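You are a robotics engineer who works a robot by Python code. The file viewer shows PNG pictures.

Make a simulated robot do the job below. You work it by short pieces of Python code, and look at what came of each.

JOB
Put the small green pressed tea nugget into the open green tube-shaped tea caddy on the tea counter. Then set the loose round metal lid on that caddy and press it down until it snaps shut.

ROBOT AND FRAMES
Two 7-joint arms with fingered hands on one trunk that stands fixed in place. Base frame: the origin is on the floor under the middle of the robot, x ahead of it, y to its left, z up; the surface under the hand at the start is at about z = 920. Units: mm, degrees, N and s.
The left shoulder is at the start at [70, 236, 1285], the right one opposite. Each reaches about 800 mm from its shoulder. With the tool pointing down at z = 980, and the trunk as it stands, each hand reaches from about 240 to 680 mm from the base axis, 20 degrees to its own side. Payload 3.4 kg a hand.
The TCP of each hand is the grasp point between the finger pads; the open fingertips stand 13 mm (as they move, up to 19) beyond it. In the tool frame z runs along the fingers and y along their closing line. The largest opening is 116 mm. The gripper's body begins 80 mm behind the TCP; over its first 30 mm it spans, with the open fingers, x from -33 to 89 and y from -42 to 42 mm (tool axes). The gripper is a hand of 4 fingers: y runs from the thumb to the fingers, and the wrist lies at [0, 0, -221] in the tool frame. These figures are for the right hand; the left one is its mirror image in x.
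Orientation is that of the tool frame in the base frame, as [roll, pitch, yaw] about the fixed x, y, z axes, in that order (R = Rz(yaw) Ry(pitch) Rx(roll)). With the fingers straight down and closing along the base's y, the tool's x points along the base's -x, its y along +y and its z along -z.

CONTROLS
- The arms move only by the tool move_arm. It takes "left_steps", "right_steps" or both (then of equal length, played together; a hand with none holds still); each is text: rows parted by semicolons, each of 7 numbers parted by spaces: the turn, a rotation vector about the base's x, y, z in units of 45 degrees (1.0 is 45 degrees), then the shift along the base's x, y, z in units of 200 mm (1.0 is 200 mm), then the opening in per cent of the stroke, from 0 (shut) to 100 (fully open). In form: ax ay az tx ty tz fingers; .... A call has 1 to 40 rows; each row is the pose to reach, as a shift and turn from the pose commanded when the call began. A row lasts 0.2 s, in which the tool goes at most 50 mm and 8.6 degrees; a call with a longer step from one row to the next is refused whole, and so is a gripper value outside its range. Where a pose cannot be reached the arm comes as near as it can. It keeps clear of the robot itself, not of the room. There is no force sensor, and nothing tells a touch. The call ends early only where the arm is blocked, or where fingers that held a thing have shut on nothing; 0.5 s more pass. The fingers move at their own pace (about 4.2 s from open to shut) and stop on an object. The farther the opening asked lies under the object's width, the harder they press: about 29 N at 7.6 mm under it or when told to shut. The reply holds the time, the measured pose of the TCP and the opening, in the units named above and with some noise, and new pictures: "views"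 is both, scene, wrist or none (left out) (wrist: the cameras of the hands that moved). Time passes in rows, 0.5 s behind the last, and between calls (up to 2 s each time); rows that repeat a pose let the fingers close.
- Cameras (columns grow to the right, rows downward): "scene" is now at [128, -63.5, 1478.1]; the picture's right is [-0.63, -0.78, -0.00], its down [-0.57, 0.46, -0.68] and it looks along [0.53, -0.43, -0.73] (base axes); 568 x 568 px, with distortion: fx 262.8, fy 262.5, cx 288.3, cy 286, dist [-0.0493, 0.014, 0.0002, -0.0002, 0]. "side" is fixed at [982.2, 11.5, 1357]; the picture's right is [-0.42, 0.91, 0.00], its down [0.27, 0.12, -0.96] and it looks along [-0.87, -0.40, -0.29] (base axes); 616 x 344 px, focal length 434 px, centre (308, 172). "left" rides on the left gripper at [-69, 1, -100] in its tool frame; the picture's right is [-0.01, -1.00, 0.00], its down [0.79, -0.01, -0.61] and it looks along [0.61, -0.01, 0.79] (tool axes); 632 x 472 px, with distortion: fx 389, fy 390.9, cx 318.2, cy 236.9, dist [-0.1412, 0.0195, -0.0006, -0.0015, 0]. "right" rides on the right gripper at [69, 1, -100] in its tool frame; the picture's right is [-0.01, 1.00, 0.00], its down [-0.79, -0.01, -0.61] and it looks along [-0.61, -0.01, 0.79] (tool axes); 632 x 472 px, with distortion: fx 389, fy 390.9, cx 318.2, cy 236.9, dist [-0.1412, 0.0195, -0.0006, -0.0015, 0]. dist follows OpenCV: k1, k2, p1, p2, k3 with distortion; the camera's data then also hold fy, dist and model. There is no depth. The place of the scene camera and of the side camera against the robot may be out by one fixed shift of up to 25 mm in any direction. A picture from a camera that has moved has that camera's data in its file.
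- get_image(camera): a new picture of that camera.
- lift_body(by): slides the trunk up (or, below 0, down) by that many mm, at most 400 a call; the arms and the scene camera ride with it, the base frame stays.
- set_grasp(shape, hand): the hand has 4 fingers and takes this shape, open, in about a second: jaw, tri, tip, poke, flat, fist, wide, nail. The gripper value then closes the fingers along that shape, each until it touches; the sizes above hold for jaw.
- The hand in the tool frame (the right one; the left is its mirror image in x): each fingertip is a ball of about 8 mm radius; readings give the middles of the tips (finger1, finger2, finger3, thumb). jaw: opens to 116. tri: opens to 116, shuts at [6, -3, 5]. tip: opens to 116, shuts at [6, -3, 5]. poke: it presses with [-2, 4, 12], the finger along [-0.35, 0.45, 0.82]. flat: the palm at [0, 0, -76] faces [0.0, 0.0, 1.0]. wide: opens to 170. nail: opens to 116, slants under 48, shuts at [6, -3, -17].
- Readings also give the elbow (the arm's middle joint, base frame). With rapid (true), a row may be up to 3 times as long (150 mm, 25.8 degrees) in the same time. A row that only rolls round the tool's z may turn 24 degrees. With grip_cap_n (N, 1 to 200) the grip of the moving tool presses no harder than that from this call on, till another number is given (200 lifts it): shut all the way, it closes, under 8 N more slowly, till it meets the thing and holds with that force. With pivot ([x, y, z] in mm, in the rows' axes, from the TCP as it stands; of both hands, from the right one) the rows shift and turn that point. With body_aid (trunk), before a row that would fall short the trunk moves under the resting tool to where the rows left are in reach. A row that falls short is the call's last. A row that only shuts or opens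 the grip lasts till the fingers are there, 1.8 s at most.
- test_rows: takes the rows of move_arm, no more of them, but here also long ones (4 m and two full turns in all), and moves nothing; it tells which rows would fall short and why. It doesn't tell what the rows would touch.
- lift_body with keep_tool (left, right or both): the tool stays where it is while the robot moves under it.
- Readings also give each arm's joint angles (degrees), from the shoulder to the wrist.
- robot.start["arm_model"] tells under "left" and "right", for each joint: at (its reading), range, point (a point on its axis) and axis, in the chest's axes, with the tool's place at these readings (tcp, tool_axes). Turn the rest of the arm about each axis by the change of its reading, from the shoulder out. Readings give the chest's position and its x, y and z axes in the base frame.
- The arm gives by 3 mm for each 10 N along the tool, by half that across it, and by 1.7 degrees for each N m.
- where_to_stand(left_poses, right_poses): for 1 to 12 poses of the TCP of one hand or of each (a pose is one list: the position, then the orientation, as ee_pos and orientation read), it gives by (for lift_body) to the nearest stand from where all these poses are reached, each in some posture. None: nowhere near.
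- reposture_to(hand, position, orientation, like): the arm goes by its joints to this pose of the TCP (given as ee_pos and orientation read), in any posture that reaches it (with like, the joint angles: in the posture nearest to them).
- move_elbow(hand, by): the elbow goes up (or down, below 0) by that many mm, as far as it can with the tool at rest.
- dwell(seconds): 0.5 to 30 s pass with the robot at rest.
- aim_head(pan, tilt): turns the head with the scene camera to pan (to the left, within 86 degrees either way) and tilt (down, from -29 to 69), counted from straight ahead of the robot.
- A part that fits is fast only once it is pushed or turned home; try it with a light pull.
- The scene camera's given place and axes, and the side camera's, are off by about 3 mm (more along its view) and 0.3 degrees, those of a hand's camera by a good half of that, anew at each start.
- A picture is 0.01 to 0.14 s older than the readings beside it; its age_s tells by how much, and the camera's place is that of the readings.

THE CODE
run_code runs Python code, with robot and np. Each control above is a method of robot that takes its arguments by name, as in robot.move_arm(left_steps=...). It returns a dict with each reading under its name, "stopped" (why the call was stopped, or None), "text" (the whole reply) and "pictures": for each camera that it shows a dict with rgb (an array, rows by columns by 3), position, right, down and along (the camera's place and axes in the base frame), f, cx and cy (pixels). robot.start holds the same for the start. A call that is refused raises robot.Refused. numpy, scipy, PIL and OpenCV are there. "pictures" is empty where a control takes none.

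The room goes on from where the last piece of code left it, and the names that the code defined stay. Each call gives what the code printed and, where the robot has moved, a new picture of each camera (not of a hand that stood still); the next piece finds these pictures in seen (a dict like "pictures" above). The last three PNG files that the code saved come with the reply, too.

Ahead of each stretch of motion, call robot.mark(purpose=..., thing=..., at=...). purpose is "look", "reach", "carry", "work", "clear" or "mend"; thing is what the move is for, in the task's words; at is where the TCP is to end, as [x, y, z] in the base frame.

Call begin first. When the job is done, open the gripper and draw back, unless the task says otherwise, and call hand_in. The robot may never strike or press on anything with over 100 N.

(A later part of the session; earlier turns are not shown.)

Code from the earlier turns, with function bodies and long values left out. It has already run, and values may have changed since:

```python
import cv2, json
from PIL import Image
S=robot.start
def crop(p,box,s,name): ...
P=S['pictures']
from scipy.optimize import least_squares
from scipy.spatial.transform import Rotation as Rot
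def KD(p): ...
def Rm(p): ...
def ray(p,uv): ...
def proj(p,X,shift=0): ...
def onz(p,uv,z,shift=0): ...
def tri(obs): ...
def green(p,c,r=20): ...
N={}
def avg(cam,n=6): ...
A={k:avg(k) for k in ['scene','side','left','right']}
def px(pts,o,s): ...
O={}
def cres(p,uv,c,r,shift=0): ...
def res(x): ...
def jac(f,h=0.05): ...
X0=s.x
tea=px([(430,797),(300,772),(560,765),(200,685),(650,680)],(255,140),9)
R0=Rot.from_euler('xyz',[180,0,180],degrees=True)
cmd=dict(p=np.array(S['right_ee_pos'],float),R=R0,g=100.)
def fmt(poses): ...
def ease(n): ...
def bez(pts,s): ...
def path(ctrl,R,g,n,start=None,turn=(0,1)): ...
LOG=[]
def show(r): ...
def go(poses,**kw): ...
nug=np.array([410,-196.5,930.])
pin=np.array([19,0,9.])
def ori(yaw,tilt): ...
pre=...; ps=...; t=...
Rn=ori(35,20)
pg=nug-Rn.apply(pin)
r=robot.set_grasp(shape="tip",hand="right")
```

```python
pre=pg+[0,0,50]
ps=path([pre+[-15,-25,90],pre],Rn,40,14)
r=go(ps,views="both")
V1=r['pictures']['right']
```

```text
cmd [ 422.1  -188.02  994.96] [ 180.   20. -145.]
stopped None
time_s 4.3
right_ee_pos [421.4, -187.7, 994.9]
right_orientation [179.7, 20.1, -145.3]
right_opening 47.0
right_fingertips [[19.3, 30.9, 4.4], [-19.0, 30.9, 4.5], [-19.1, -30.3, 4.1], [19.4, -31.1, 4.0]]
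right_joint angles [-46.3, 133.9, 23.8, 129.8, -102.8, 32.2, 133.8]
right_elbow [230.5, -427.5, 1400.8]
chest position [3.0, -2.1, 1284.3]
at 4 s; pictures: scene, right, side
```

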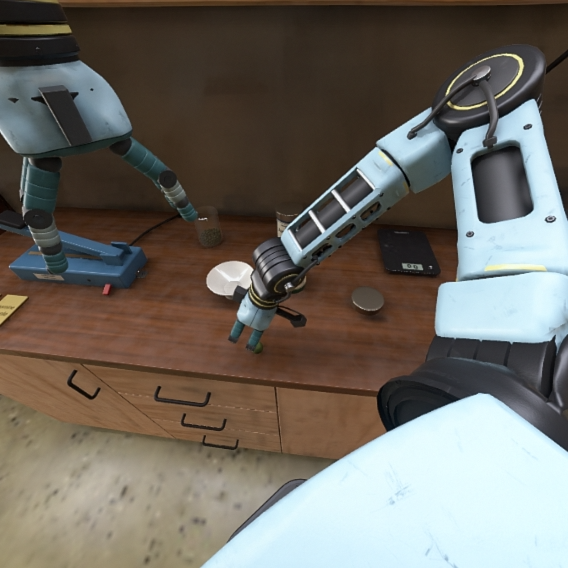

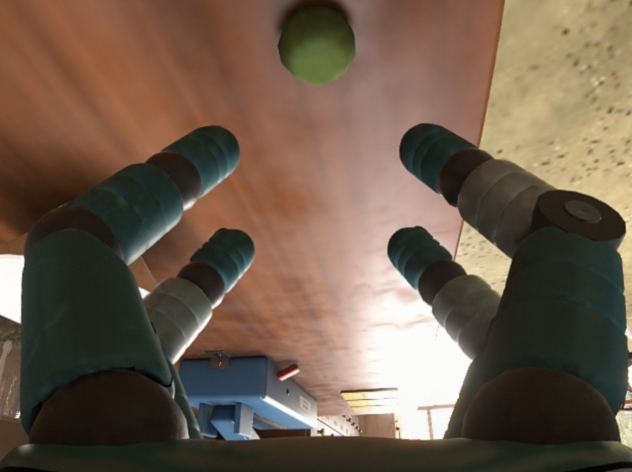

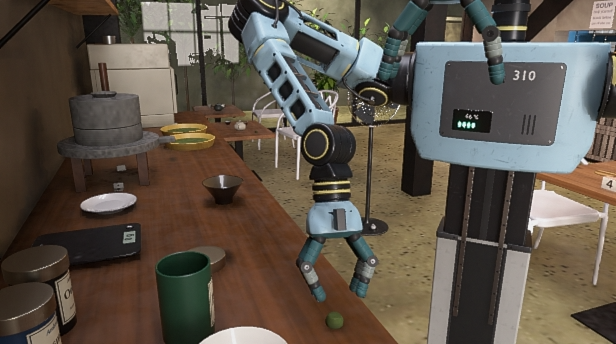

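```python
V1=avg('right',4); sd1=avg('side',4)
def tool(r): return np.array(r['right_ee_pos'],float),Rot.from_euler('xyz',r['right_orientation'],degrees=True)
r1=r
tp,tR=tool(r)
print('cam in tool',tR.inv().apply(V1['position']-tp),tR.inv().apply(Rm(V1)).round(4).tolist())
tips=tp+tR.apply(r['right_fingertips'])
def overlay(p,curves,box,s,name,shift=0):
    im=np.array(Image.fromarray(p['rgb']).crop(box).resize(((box[2]-box[0])*s,(box[3]-box[1])*s),Image.BICUBIC))
    for C,col in curves:
        uv=(proj(p,C,shift).reshape(-1,2)+0.5-box[:2])*s
        for u,v in uv:
            if abs(u)<5000 and abs(v)<5000: cv2.circle(im,(int(round(u)),int(round(v))),1,col,-1)
    Image.fromarray(im).save(name)
def circ(c,r,n=90,ax=(0,0,1)):
    ax=np.array(ax,float);ax/=np.linalg.norm(ax);a=np.cross(ax,[0.3,1,0.]);a/=np.linalg.norm(a);b=np.cross(ax,a)
    th=np.linspace(0,2*np.pi,n,endpoint=False)
    return np.array(c)+r*(np.outer(np.cos(th),a)+np.outer(np.sin(th),b))
cv=[(circ(t,8,50,t-V1['position']),(255,255,0)) for t in tips]
cv+=[(circ([410,-196.5,925],13.5),(255,0,0)),(circ([410,-196.5,940],8.5),(0,0,255))]
overlay(V1,cv,(170,0,470,290),4,'a.png')
shs=X0[12:15]+X0[18:21]
cv2_=[(circ(t,8,30,t-sd1['position']),(255,255,0)) for t in tips]+cv[4:]
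overlay(sd1,cv2_,(290,260,390,340),11,'b.png',shs)
c,st=green(V1,(316,45),45);print(c,st)
print(tri([(V1,c),(A['right'],N['right']),(A['left'],N['left'])]), onz(V1,c,928))
```

```text
cam in tool [  68.78    0.72 -100.13] [[-0.01, 0.9998, 0.0019], [-0.7941, -0.0068, -0.6076], [-0.6077, -0.0076, 0.7942]]
[316.85  45.25] [   8    7   76   78 4525]
(array([ 410.67, -195.66,  921.64]), [array([-1. ,  1.5]), array([-0.7,  0.2]), array([-0.8,  0.8])]) [ 406.81 -197.85  928.  ]
at 4 s; pictures: a.png, b.png
```

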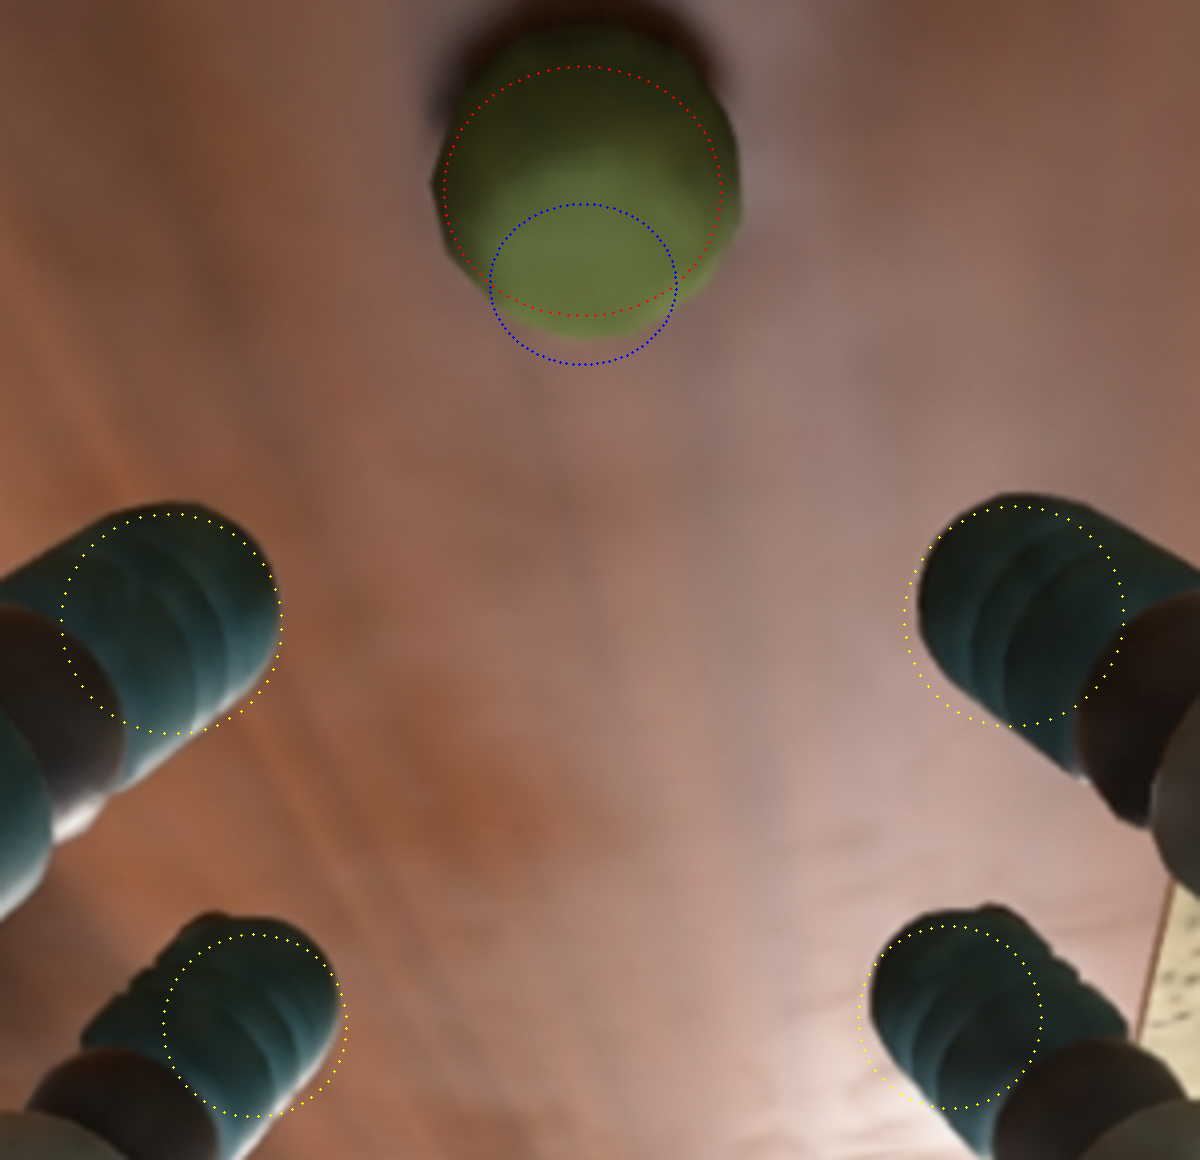

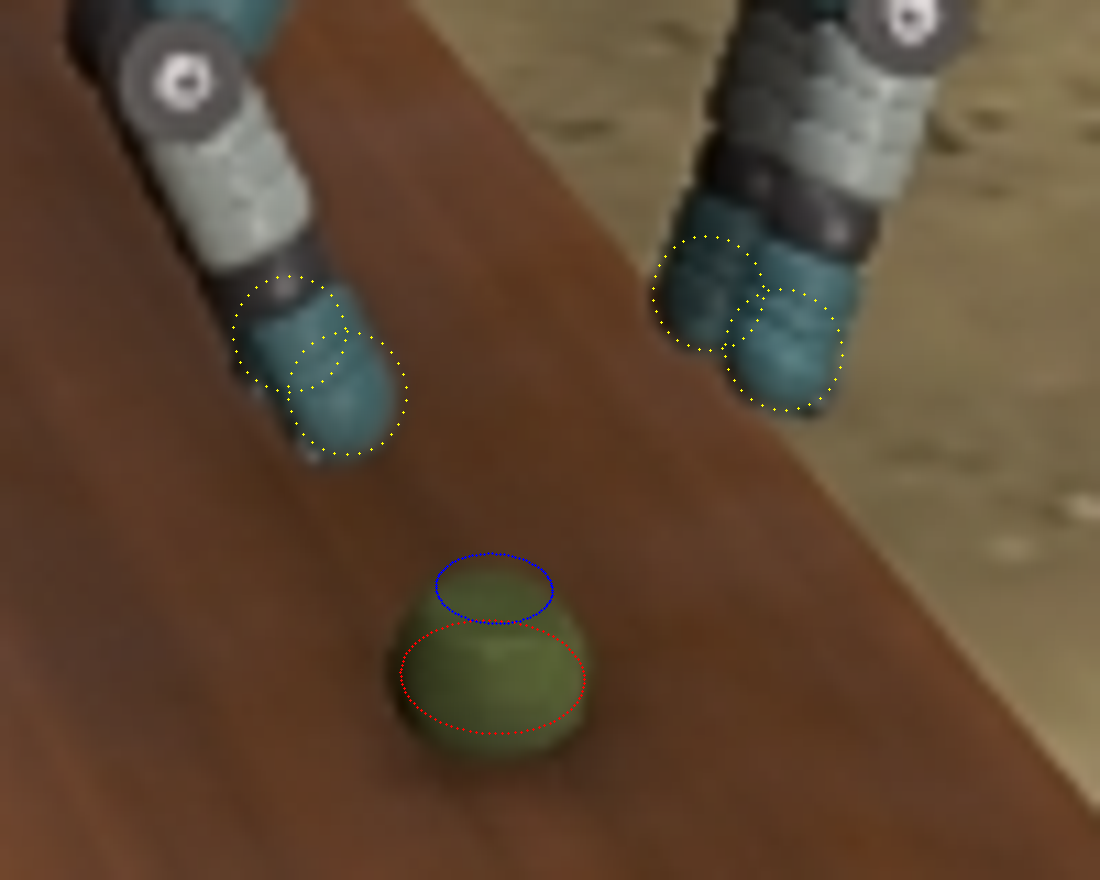

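```python
from scipy.ndimage import map_coordinates, gaussian_filter1d
def edge_line(p,a,b,n=12,w=7):
    a=np.array(a,float);b=np.array(b,float);d=(b-a)/np.linalg.norm(b-a);nn=np.array([-d[1],d[0]])
    im=p['rgb'].astype(float); F=(im[...,0]-im[...,1])
    out=[]
    for t in np.linspace(0,1,n):
        c=a+(b-a)*t; s=np.arange(-w,w,0.1)
        pr=np.mean([map_coordinates(F,[(c[1]+k*d[1]+s*nn[1]),(c[0]+k*d[0]+s*nn[0])],order=1) for k in range(-3,4)],0)
        g=np.abs(gaussian_filter1d(pr,8,order=1)); out.append(c+s[np.argmax(g)]*nn)
    return np.array(out)
E={'right':edge_line(A['right'],(464,8),(515,78)),'left':edge_line(A['left'],(330,10),(505,220)),'V1':edge_line(V1,(503,8),(482,135)),
'scene':edge_line(A['scene'],(60,358),(360,391),w=5),'side':edge_line(A['side'],(270,190),(390,335))}
AA=dict(A,V1=V1)
ne=np.array([0.7,-0.714])
for k in E:
    for z in [910,920]:
        X=onz(AA[k],E[k],z); co=np.polyfit(X[:,0]-380,X[:,1],1)
        print(k,z,co,np.std(np.polyval(co,X[:,0]-380)-X[:,1]).round(2),X[[0,-1],0])
crop(V1,(440,0,540,150),6,'a.png');crop(A['left'],(360,40,460,140),8,'b.png')
im=V1['rgb'][0:100,265:370].astype(float); crop((255*(im/255)**0.5).astype(np.uint8),(0,0,105,100),9,'c.png')
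```

```text
right 910 [   1.   -119.21] 0.08 [301.96 385.13]
right 920 [   1.   -121.76] 0.07 [301.05 382.59]
left 910 [   1.   -121.59] 0.22 [421.29 120.5 ]
left 920 [   1.   -122.33] 0.22 [422.32 127.38]
V1 910 [   1.   -116.69] 0.03 [356.47 407.01]
V1 920 [   1.   -122.31] 0.03 [355.4  402.69]
scene 910 [   0.99 -145.76] 0.53 [707.44 200.66]
scene 920 [   0.99 -139.9 ] 0.52 [697.24 199.38]
side 910 [   1.   -129.13] 0.4 [-116.49  397.8 ]
side 920 [   1.   -139.43] 0.39 [-91.91 410.87]
at 4 s; pictures: a.png, b.png, c.png
```

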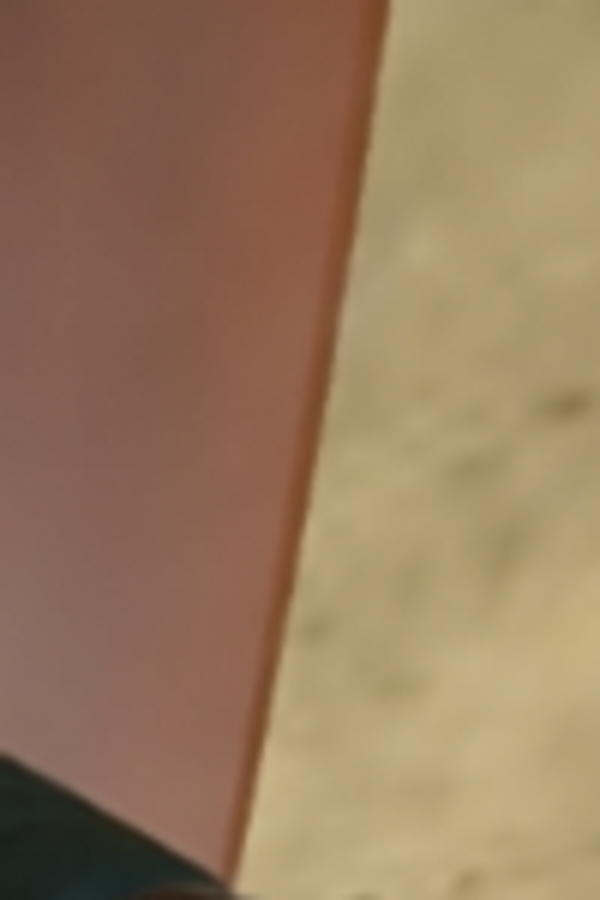

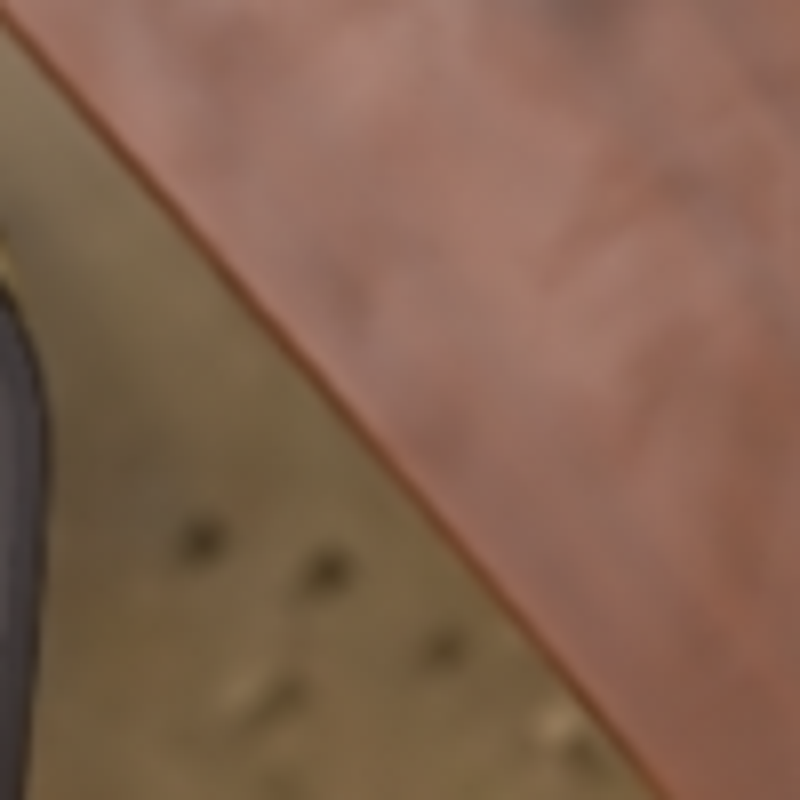

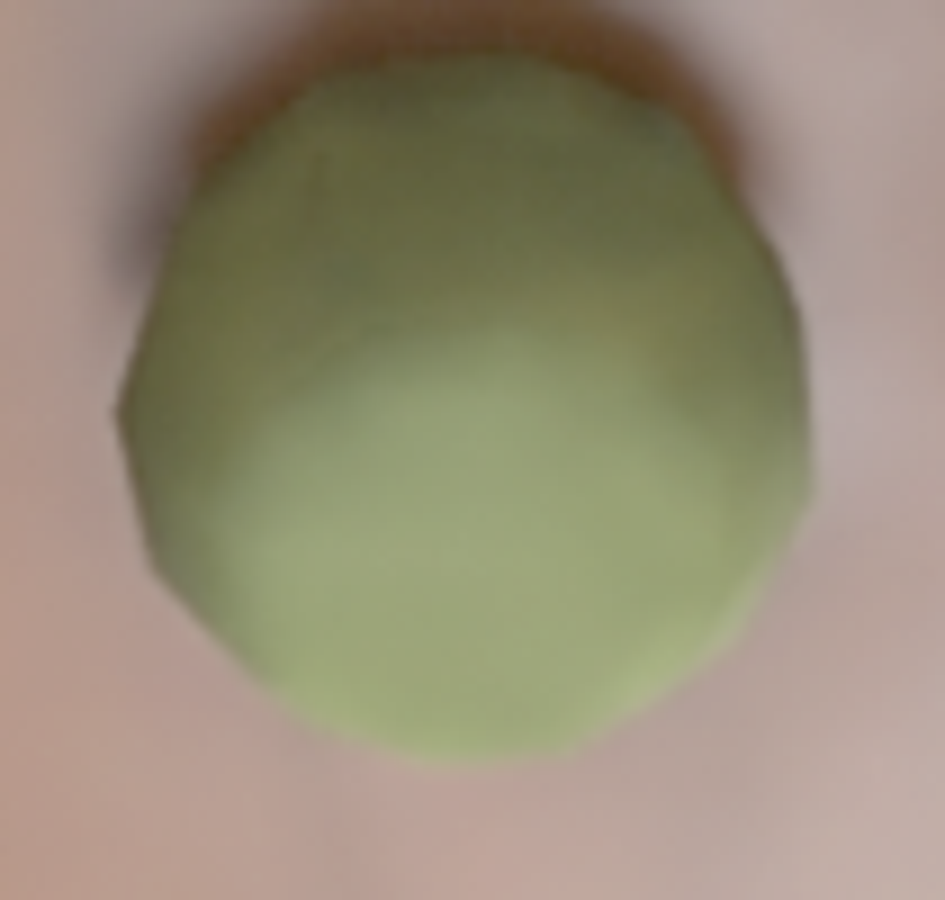

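```python
def adj(p,d,w,base=0):
    q=dict(p); M=Rm(p)
    q['position']=p['position']+np.array(d)@M+base
    M2=Rot.from_rotvec(np.array(w),degrees=True).as_matrix()@M
    q['right'],q['down'],q['along']=M2
    return q
def sres(p,uv,c,r):
    d=ray(p,uv).reshape(-1,3); v=c-p['position']
    return np.linalg.norm(np.cross(d,v),axis=1)-r
NO={'V1':px([(115,410),(155,572),(265,685),(450,765),(590,742),(740,635),(815,480),(800,315),(690,125),(500,45),(330,70),(200,180)],(265,0),9),
'left':px([(208,330),(400,143),(568,335),(370,518),(275,190),(515,190),(505,470),(260,465)],(400,0),14),
'right':px([(198,330),(365,155),(525,320),(345,490),(250,205),(490,215),(480,430),(240,440)],(430,75),14),
'side':px([(285,365),(543,365),(415,228),(420,478),(325,265),(500,268),(505,450),(325,440)],(305,295),14)}
tipsV1=tips.copy()
TP={'V1':[px([(918,600),(1020,492),(950,520),(945,670)],(170,0),4),px([(868,1000),(890,935),(940,910),(885,1055)],(170,0),4),px([(341,995),(315,940),(265,917),(325,1055)],(170,0),4),px([(280,610),(250,530),(180,500),(245,695)],(170,0),4)]}
def res2(x,verbose=False):
    cx,cy,zr,rc,zt,lx,ly,zl,rl,nx,ny,nz,rn,e0,e1=x[:15]
    sh=x[15:18]; q=x[18:42].reshape(4,6)
    C=dict(scene=adj(A['scene'],q[0,:3],q[0,3:],sh),side=adj(A['side'],q[1,:3],q[1,3:],sh),left=adj(A['left'],q[2,:3],q[2,3:]),right=adj(A['right'],q[3,:3],q[3,3:]),V1=adj(V1,q[3,:3],q[3,3:]))
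    out={}
    for k,c,r in [('rim',(cx,cy,zr),rc),('base',(cx,cy,zt),rc),('lid',(lx,ly,zl),rl),('lidb',(lx,ly,zt),rl)]:
        for cam,uv in O[k]: out[k+cam]=cres(C[cam],uv,np.array(c),r)/0.6
    for cam in NO: out['n'+cam]=sres(C[cam],NO[cam],np.array([nx,ny,nz]),rn)/0.8
    for cam in E:
        X=onz(C[cam],E[cam][::3],zt-1); out['e'+cam]=(X[:,1]-e0-(1+e1/100)*(X[:,0]-380))/1.5
    for i,uv in enumerate(TP['V1']): out['t%d'%i]=sres(C['V1'],uv,tipsV1[i],8)/1.2
    out['ts']=(proj(C['side'],tipsV1[[3,0]]).ravel()-px([(335,398),(787,355)],(290,260),11).ravel())*0 
    out['pr']=np.r_[q[:2,:3].ravel()/3,q[:2,3:].ravel()/0.25,q[2:,:3].ravel()/1.5,q[2:,3:].ravel()/0.15]
    if verbose:
        for k in out: print(k,out[k])
        return C
    return np.concatenate(list(out.values()))
x0=np.r_[X0[:12],15,-122,0,X0[12:15],np.zeros(24)]
s=least_squares(res2,x0,jac=jac(res2,0.02),max_nfev=12); X1=s.x
print(X1[:18],X1[18:].reshape(4,6)); print(np.sqrt(np.diag(np.linalg.inv(s.jac.T@s.jac)))[:18])
C1=res2(X1,True)
print((proj(C1['side'],tipsV1)+0.5-[290,260])*11)
```

```text
[ 525.2  -397.35 1039.47   40.32  919.08  339.44 -510.99  939.77   43.25
  409.92 -196.26  925.34   14.81 -121.69    0.22   -6.03    6.76    3.19] [[ 1.56  2.62 -1.23  0.23 -0.06  0.23]
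 [-1.77 -0.08 -2.76 -0.06  0.05  0.1 ]
 [ 0.79  0.5   1.64  0.09 -0.03  0.04]
 [-0.56  1.44  1.09 -0.11 -0.06 -0.08]]
[1.1  0.73 1.37 0.25 1.63 0.91 0.96 1.63 0.26 0.78 0.72 1.37 0.15 1.
 0.51 2.85 2.89 2.95]
rimright [-0.37 -0.16  1.25  1.09  0.85 -0.35 -0.63  0.02]
rimside [-0.33  1.41 -0.74  0.51 -0.3   0.11 -0.05 -0.03]
rimscene [ 0.06 -0.11  0.41  0.06 -0.33 -0.38  0.23 -0.7 ]
baseright [ 0.58  0.23 -0.53 -1.13 -0.09]
basescene [ 0.09 -0.08 -0.52]
lidright [-0.28  0.79  0.94 -0.72 -0.33  0.12  0.67 -0.02]
lidleft [-0.29  0.89  0.01 -0.28 -0.09 -0.05]
lidscene [ 0.57  0.09  0.26  0.18  0.05 -0.4  -0.3  -0.17]
lidside [0.17 0.84 0.4  0.32 0.53 0.43]
lidbleft [-0.08  0.31  0.52 -0.08 -0.2 ]
lidbside [ 0.38 -0.45]
lidbscene [ 0.03 -0.63  0.02]
lidbright [-0.5  -1.75 -1.04  0.52]
nV1 [ 0.4   0.28 -0.63 -0.22 -0.21  0.16  0.51 -0.01  0.29  0.15  0.25 -0.06]
nleft [ 0.36  0.67  0.37 -0.02  0.57  0.73  0.26 -0.16]
nright [0.03 0.27 0.07 0.44 0.12 0.03 0.03 0.24]
nside [ 0.09  0.4  -0.83 -1.74 -0.78 -0.78 -0.11 -1.18]
eright [ 0.19  0.04 -0.01 -0.09]
eleft [0.29 0.59 0.36 0.24]
eV1 [ 0.15  0.09  0.05 -0.06]
escene [-0.27 -0.34  0.32  0.28]
eside [-0.13 -0.31 -0.67 -0.72]
t0 [-0.38 -0.42 -0.28 -0.31]
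t1 [-0.24  0.26  0.22 -0.26]
t2 [-0.45  0.09  0.32 -0.88]
t3 [-0.26 -0.17 -0.38  0.18]
ts [-0. -0. -0. -0.]
pr [ 0.52  0.87 -0.41 -0.59 -0.03 -0.92  0.94 -0.26  0.9  -0.25  0.18  0.4
  0.53  0.33  1.09 -0.37  0.96  0.73  0.58 -0.21  0.27 -0.75 -0.43 -0.56]
[[702.54 285.15]
 [776.74 340.53]
 [342.69 382.89]
 [285.49 324.62]]
at 4 s; pictures: none, as the robot has not moved
```

```python
nug=np.array([409.5,-196.6,928.3])
mid=(tips[0]+tips[3])/2
pg=cmd['p']+nug-mid; print(mid,pg)
r=go(path([pg],Rn,40,5),views="both")
V2=r['pictures']['right']; r2=r
crop(r['pictures']['side'],(290,274,390,344),10,'a.png') if 'side' in r['pictures'] else crop(avg('side',2),(290,274,390,344),10,'a.png')
```

```text
[ 407.69 -197.29  984.31] [ 423.91 -187.34  938.95]
cmd [ 423.91 -187.34  938.95] [ 180.   20. -145.]
stopped None
time_s 5.9
right_ee_pos [424.0, -186.8, 940.9]
right_orientation [179.8, 20.1, -145.3]
right_opening 47.1
right_fingertips [[19.3, 30.9, 4.4], [-19.0, 30.9, 4.5], [-19.1, -30.3, 4.1], [19.4, -31.1, 4.0]]
right_joint angles [-59.4, 135.5, 26.5, 124.6, -117.0, 30.1, 143.2]
right_elbow [259.2, -421.7, 1365.6]
chest position [2.0, -1.0, 1284.8]
at 6 s; pictures: scene, right, side, a.png
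```

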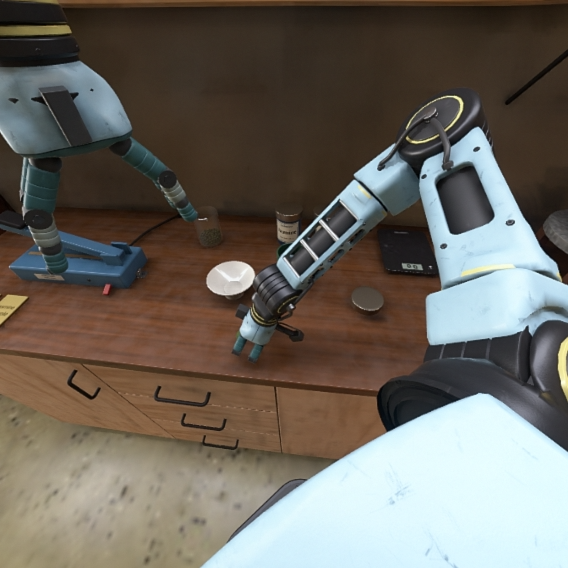

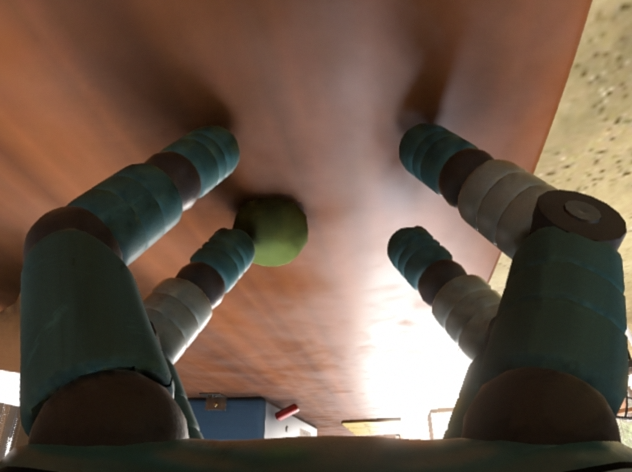

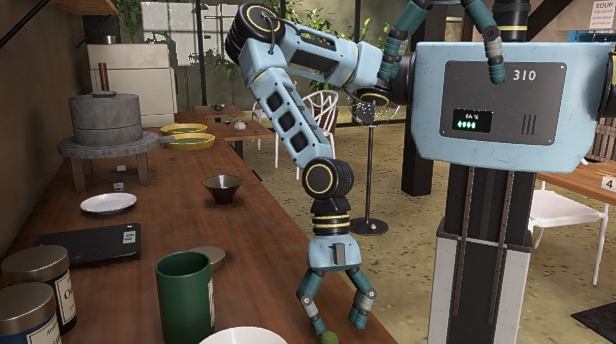

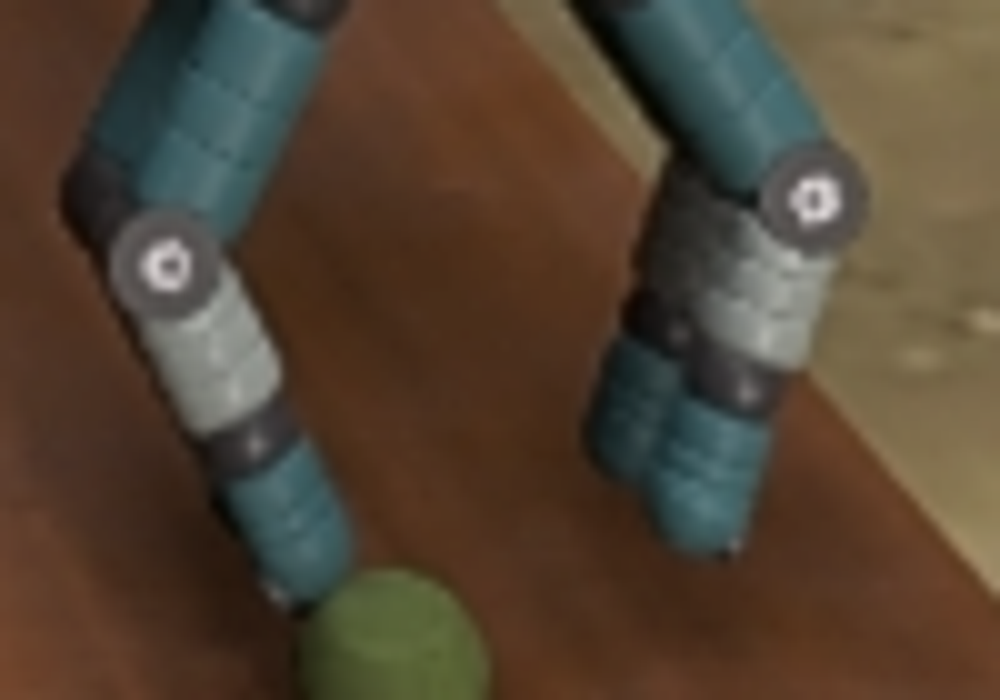

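```python
V2b=avg('right',3); sd2=avg('side',3)
for p in (V2,V2b):
    c,st=green(p,(271,230),45); print(c,st,p['position'],p['along'])
tp,tR=tool(r2); tips=tp+tR.apply(r2['right_fingertips']); print(tips)
im=V2b['rgb'][110:300,170:460].astype(float); crop((255*(im/255)**0.6).astype(np.uint8),(0,0,290,190),4,'a.png')
im=V2b['rgb'][180:280,220:320].astype(float); crop((255*(im/255)**0.5).astype(np.uint8),(0,0,100,100),9,'b.png')
crop(sd2,(290,274,390,344),10,'c.png')
```

```text
[275.49 232.73] [  14   15   67   66 3059] [ 343.2 -241.9 1012. ] [ 0.7   0.48 -0.54]
[275.14 233.01] [  12   15   69   66 3081] [ 343.2 -241.9 1012. ] [ 0.7   0.48 -0.54]
[[ 392.71 -170.86  930.24]
 [ 422.31 -150.37  943.3 ]
 [ 457.18 -200.67  943.51]
 [ 427.88 -221.92  930.37]]
at 6 s; pictures: a.png, b.png, c.png
```

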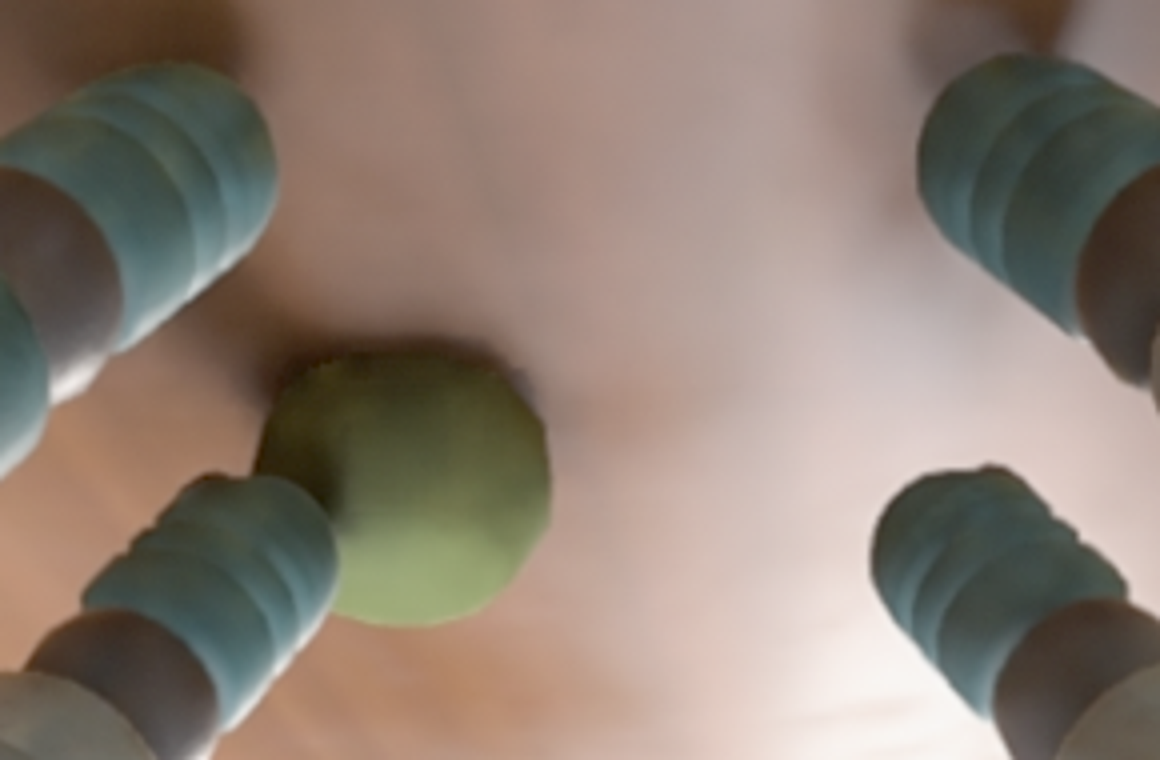

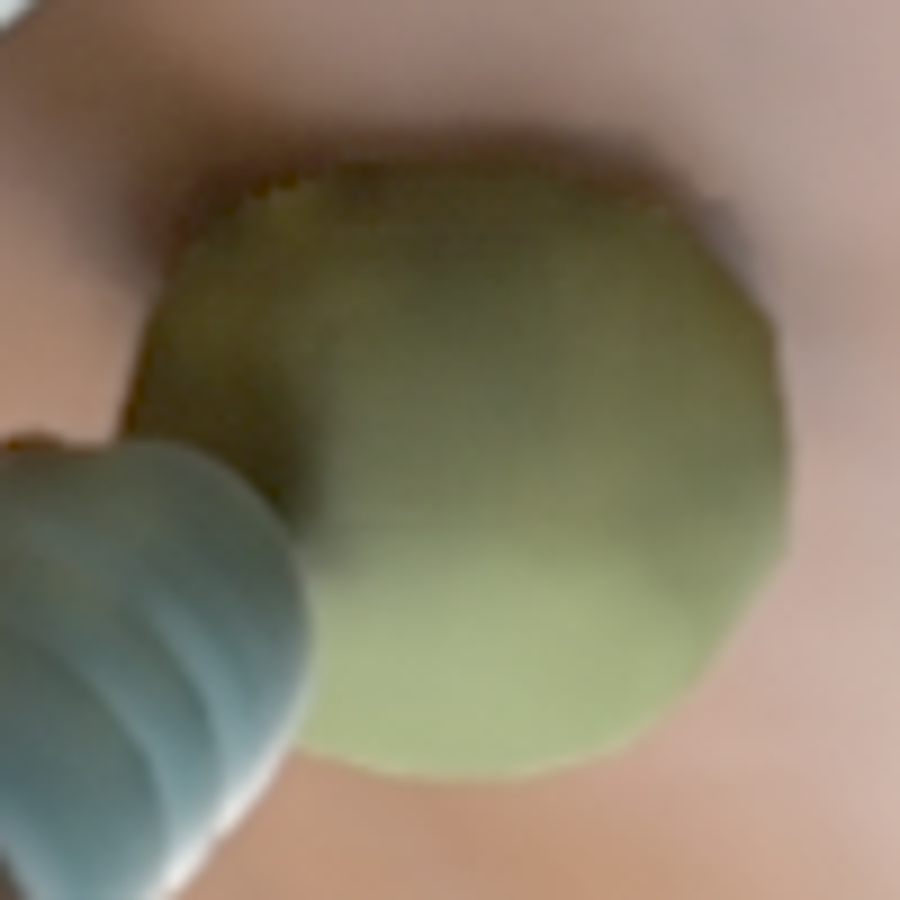

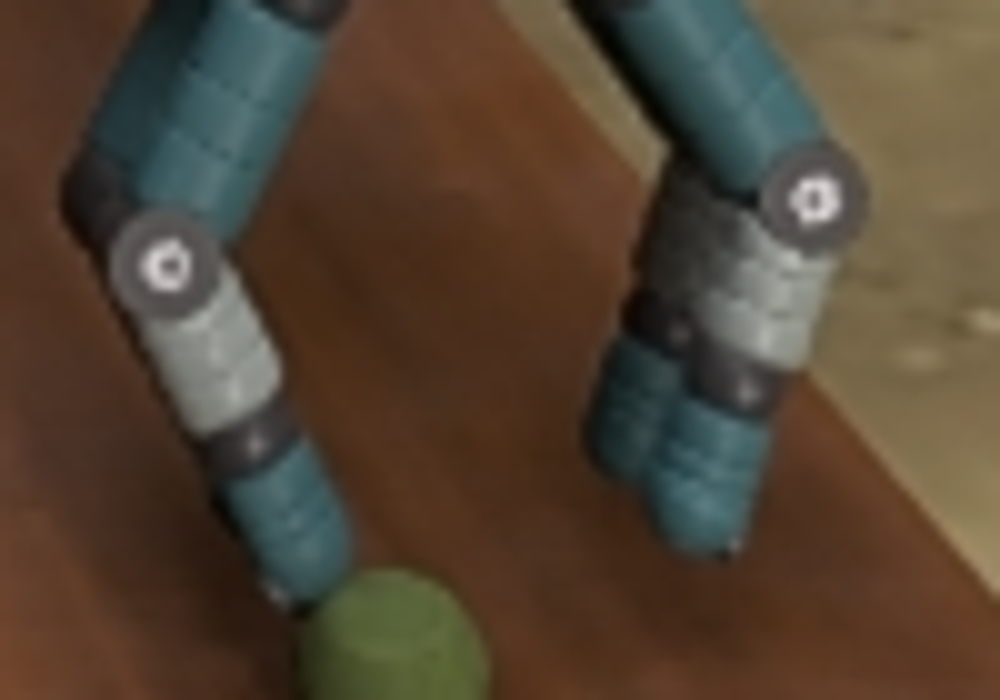

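```python
q=X1[18:].reshape(4,6)
def hc(p): return adj(p,q[3,:3],q[3,3:])
NO2=px([(120,420),(150,310),(200,235),(300,180),(450,160),(670,205),(770,320),(792,460),(790,545),(715,670),(630,742),(470,780),(320,752)],(220,180),9)
NS2=px([(300,660),(330,595),(395,568),(450,595),(490,665)],(290,274),10)
f=lambda x: np.r_[sres(hc(V2b),NO2,x[:3],x[3]),sres(C1['side'],NS2,x[:3],x[3])]
s=least_squares(f,[455,-185,927,14.5]); print(s.x,s.fun)
# lathe model, both places, all views
from scipy.spatial import ConvexHull
def sil(p,c,prof,uv):
    pts=np.vstack([circ([c[0],c[1],z],r,60) for z,r in prof]); U=proj(p,pts); H=U[ConvexHull(U).vertices]
    d=np.array([-cv2.pointPolygonTest(H.astype(np.float32).reshape(-1,1,2),(float(u),float(v)),True) for u,v in uv])
    return d*np.linalg.norm(np.r_[c[:2],927]-p['position'])/p['f']
def f(x):
    prof=[(x[4],x[5]),(x[6],x[7]),(x[8],x[9])]
    return np.concatenate([sil(C1[k],x[:2],prof,NO[k])*(1 if k=='V1' else .5) for k in NO]+[sil(hc(V2b),x[2:4],prof,NO2),sil(C1['side'],x[2:4],prof,NS2)*.5])
s2=least_squares(f,[410,-196,s.x[0],s.x[1],917,11,927,15,937,10],jac=jac(f,0.05)); print(s2.x,np.std(s2.fun))
n2=np.r_[s2.x[2:4],s2.x[6]]
print('in tool',tR.inv().apply(n2-tp),'tips rel',tips-n2,np.linalg.norm((tips-n2)[:,:2],axis=1))
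print((proj(C1['side'],tips)+0.5-[290,274])*10)
X=onz(hc(V2b),edge_line(V2b,(590,10),(538,165)),918); print(np.polyfit(X[:,0]-380,X[:,1],1))
X=onz(hc(V2b),edge_line(V2b,(590,10),(538,165)),921); print(np.polyfit(X[:,0]-380,X[:,1],1))
```

```text
[ 462.31 -183.88  926.43   14.57] [ 0.44  0.53  0.52 -0.38 -1.3   0.09  0.55  0.19  0.56  0.06 -0.02 -0.47
 -0.34 -0.16  0.1   0.34 -0.59 -0.14]
[ 410.03 -196.15  462.79 -183.57  920.17   14.23  927.79   15.05  936.47
   10.27] 0.21413743416769715
in tool [-27.17 -19.51  23.83] tips rel [[-70.07  12.71   2.44]
 [-40.48  33.21  15.51]
 [ -5.61 -17.09  15.72]
 [-34.91 -38.35   2.58]] [71.22 52.36 17.99 51.86]
[[628.22 419.39]
 [693.77 485.58]
 [306.73 527.55]
 [255.96 458.33]]
[   0.99 -120.54]
[   0.99 -123.27]
at 6 s; pictures: none, as the robot has not moved
```

```python
def white(p,box,th):
    a=p['rgb'][box[1]:box[3],box[0]:box[2]].astype(float); m=(a[...,2]>th).astype(np.uint8)
    cs,_=cv2.findContours(m,cv2.RETR_EXTERNAL,cv2.CHAIN_APPROX_NONE); c=max(cs,key=cv2.contourArea).reshape(-1,2)+box[:2]
    return c[::6].astype(float)
B={'right':white(A['right'],(350,195,465,285),180),'scene':white(A['scene'],(200,255,262,300),150),'side':white(A['side'],(195,320,295,344),140)}
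B['side']=B['side'][(B['side'][:,1]<342)&(B['side'][:,0]>216)]
f=lambda x: np.concatenate([cres(C1[k],B[k],x[:3],x[3]) for k in B])
s=least_squares(f,[597,-246,975,66],jac=jac(f)); bowl=s.x; print(bowl,np.std(s.fun))
# knuckle of finger3 from side picture (disc on its far face)
d=ray(C1['side'],px([(165,263)],(290,274),10)[0]); o=tR.inv().apply(C1['side']['position']-tp); dt=tR.inv().apply(d)
kn=o+dt*(-30-o[0])/dt[0]; print('knuckle',kn)
for yaw in (35,25,15):
    R=ori(yaw,20); p=np.r_[n2[:2],930]-R.apply([19.3,0,4.2])
    K=p+R.apply([[-19,kn[1],kn[2]],[19,kn[1],kn[2]]]); print(yaw,p,K[:,2],np.linalg.norm(K[:,:2]-bowl[:2],axis=1)-bowl[3]-12)
    print(robot.test_rows(right_steps=fmt(path([cmd['p']+[0,0,22],p+[0,0,18],p],R,40,6)))['text'].split('\n')[0])
```

```text
[ 602.62 -248.09  978.84   63.91] 0.41099120940134143
knuckle [-30.   -51.25 -40.4 ]
35 [ 476.47 -174.    940.55] [985.01 972.01] [23.68 47.58]
every row is in reach
25 [ 477.92 -176.52  940.55] [985.01 972.01] [27.02 56.35]
every row is in reach
15 [ 478.92 -179.25  940.55] [985.01 972.01] [32.56 65.56]
every row is in reach
at 6 s; pictures: scene, side
```

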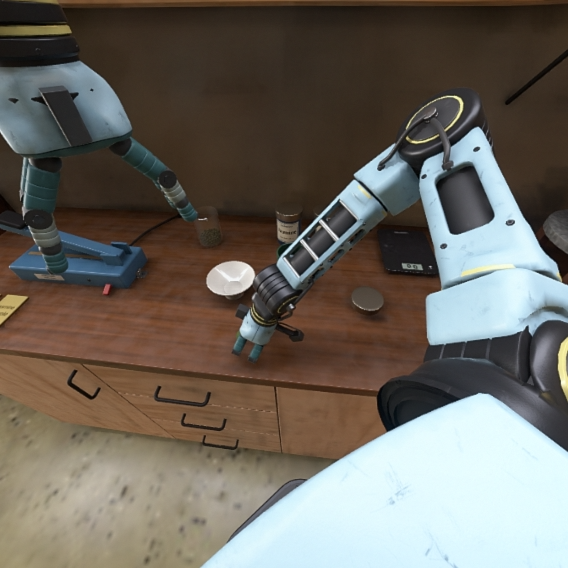

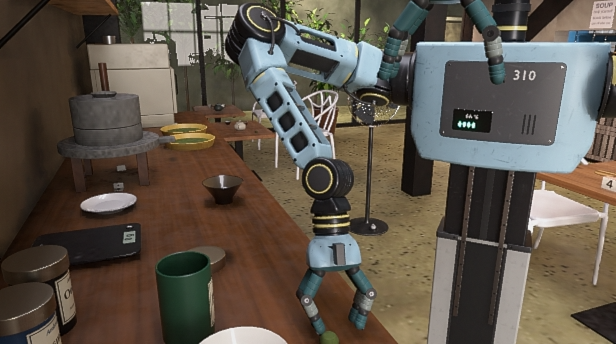

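```python
mid=(tips[0]+tips[3])/2
pg=np.r_[cmd['p'][:2]+n2[:2]-mid[:2],940.2]
robot.mark(purpose="mend",thing="small green pressed tea nugget",at=pg.round().tolist())
ps=path([cmd['p']+[0,0,26],pg+[0,0,20],pg],Rn,40,7)
print(np.array([p[0] for p in ps]))
r=go(ps,views="both"); r3=r; V3=r['pictures']['right']
tp,tR=tool(r); tips=tp+tR.apply(r['right_fingertips']); print(tips,(tips[0]+tips[3])/2)
prof=[(920.17,14.23),(927.79,15.05),(936.47,10.27)]
overlay(hc(V3),[(circ(t,8,50,t-V3['position']),(255,255,0)) for t in tips]+[(circ([n2[0],n2[1],z],rr),(255,0,0)) for z,rr in prof],(170,60,470,290),4,'a.png')
```

```text
[[ 424.26 -187.25  942.44]
 [ 429.09 -186.07  950.74]
 [ 441.67 -183.    956.26]
 [ 456.95 -179.27  956.08]
 [ 469.81 -176.13  951.08]
 [ 475.85 -174.65  943.66]
 [ 476.4  -174.52  940.2 ]]
cmd [ 476.4  -174.52  940.2 ] [ 180.   20. -145.]
stopped None
time_s 8.6
right_ee_pos [473.9, -173.2, 940.3]
right_orientation [179.7, 20.1, -145.3]
right_opening 47.1
right_fingertips [[19.3, 30.9, 4.4], [-19.0, 30.9, 4.5], [-19.1, -30.3, 4.1], [19.4, -31.1, 4.0]]
right_joint angles [-63.9, 141.6, 31.9, 113.1, -102.9, 28.5, 132.3]
right_elbow [281.9, -393.1, 1363.0]
chest position [3.1, -1.5, 1285.8]
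[[ 442.59 -157.27  929.69]
 [ 472.19 -136.77  942.76]
 [ 507.09 -187.05  942.86]
 [ 477.79 -208.31  929.72]] [ 460.19 -182.79  929.71]
at 9 s; pictures: scene, right, side, a.png
```

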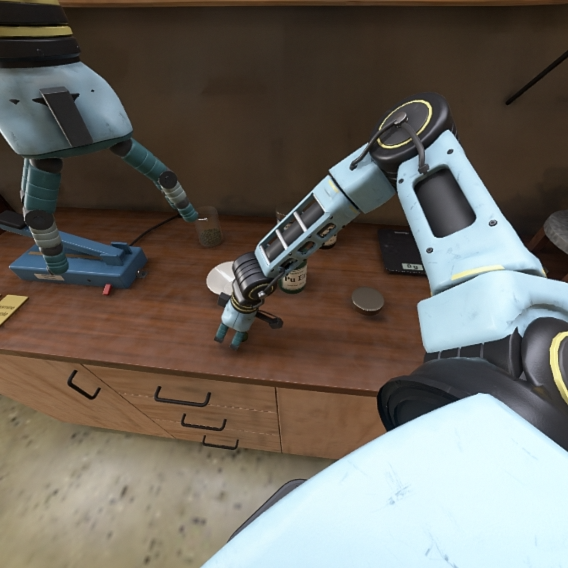

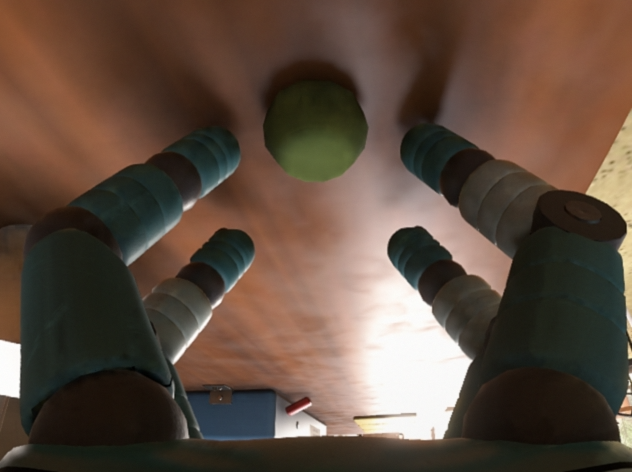

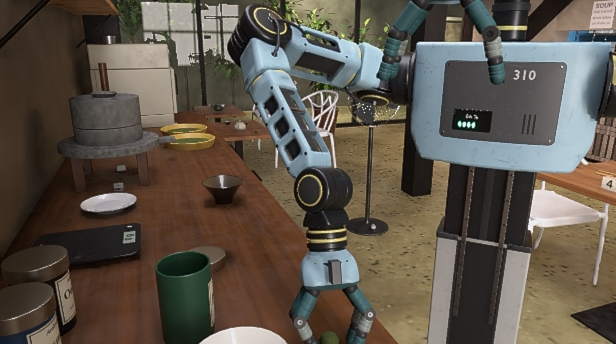

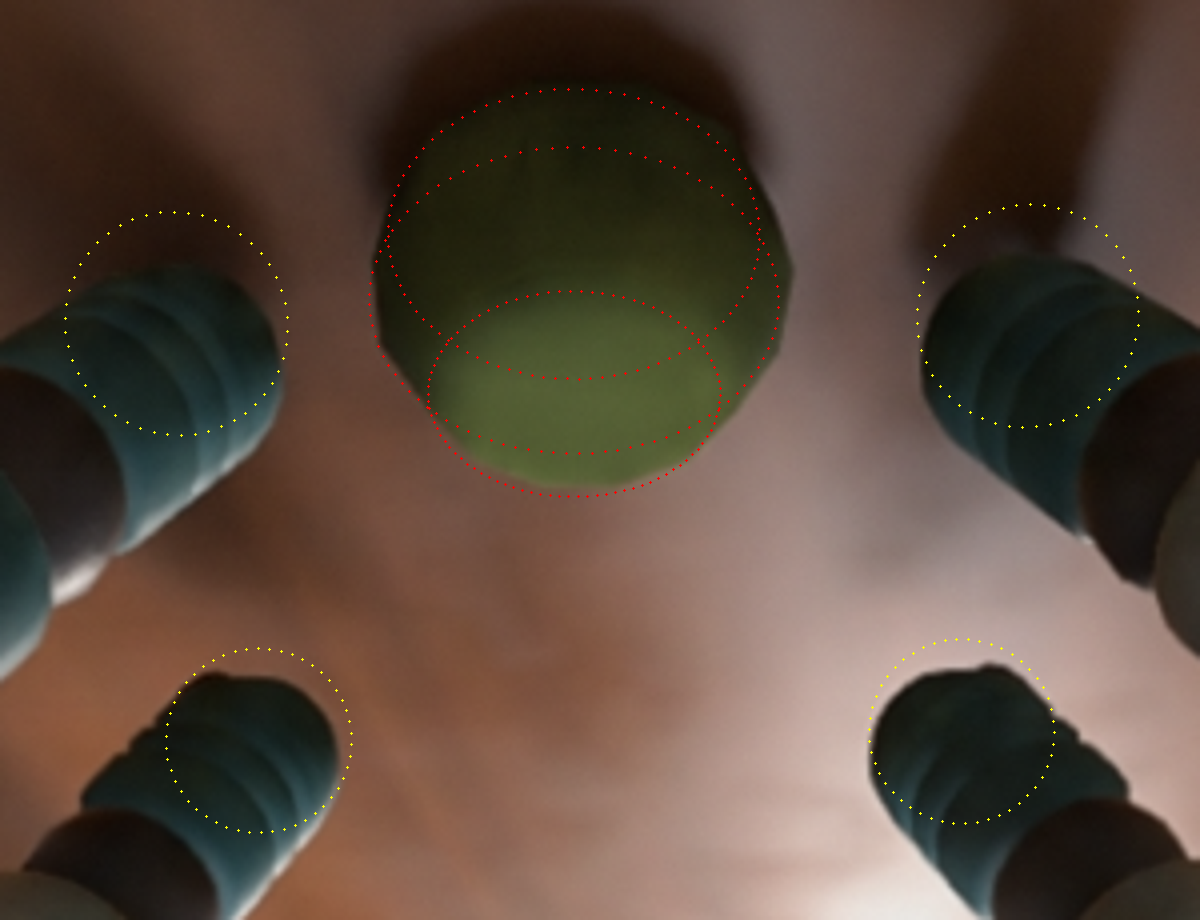

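```python
V3b=avg('right',2)
for rr,p in [(S,P['right']),(r1,r1['pictures']['right']),(r1,V1),(r2,V2),(r3,V3),(r3,V3b)]:
    a,b=tool(rr); print(b.inv().apply(p['position']-a),b.inv().apply(p['along']).round(4).tolist(),p['age_s'],p['position'])
ct=np.array([68.8,0.8,-100.1]); tp1,tR1=tool(r1); Mct=tR1.inv().apply(Rm(V1))
def toolc(p):
    R=Rot.from_matrix(Rm(p).T@Mct); return p['position']-R.apply(ct),R
for p in [P['right'],V1,V2,V3,V3b]:
    a,b=toolc(p); print(a,b.as_euler('xyz',degrees=True))
a,b=toolc(V3b); tips=a+b.apply(r3['right_fingertips']); mid=(tips[0]+tips[3])/2; print(mid, Rot.from_euler('z',-35,degrees=True).apply(n2-mid))
overlay(hc(V3b),[(circ(t,8,50,t-V3['position']),(255,255,0)) for t in tips]+[(circ([n2[0],n2[1],z],rr),(255,0,0)) for z,rr in prof],(170,60,470,290),4,'a.png')
```

```text
[  68.48    1.05 -101.48] [-0.6078, -0.0076, 0.7941] 0.036 [ 255.9 -373.5 1420. ]
[  68.78    0.72 -100.13] [-0.6077, -0.0076, 0.7942] 0.036 [ 339.9 -243.9 1065.3]
[  68.78    0.72 -100.13] [-0.6077, -0.0076, 0.7942] 0.036 [ 339.9 -243.9 1065.3]
[  67.41    1.05 -100.38] [-0.6059, -0.0072, 0.7956] 0.032 [ 343.2 -241.9 1012. ]
[  66.01    0.24 -101.57] [-0.6065, -0.0065, 0.7951] 0.043 [ 394.4 -228.6 1013. ]
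[  66.01    0.24 -101.57] [-0.6065, -0.0065, 0.7951] 0.043 [ 394.4 -228.6 1013. ]
[ 324.54 -373.96 1319.79] [ 179.83   -0.09 -179.96]
[ 421.46 -187.76  994.94] [ 179.7   20.1 -145.3]
[ 424.7  -185.96  941.42] [ 179.85   19.97 -145.23]
[ 475.79 -172.41  942.49] [ 179.69   20.01 -145.23]
[ 475.79 -172.41  942.49] [ 179.69   20.01 -145.23]
[ 462.08 -182.02  931.92] [-0.31 -1.68 -4.12]
at 9 s; pictures: a.png
```

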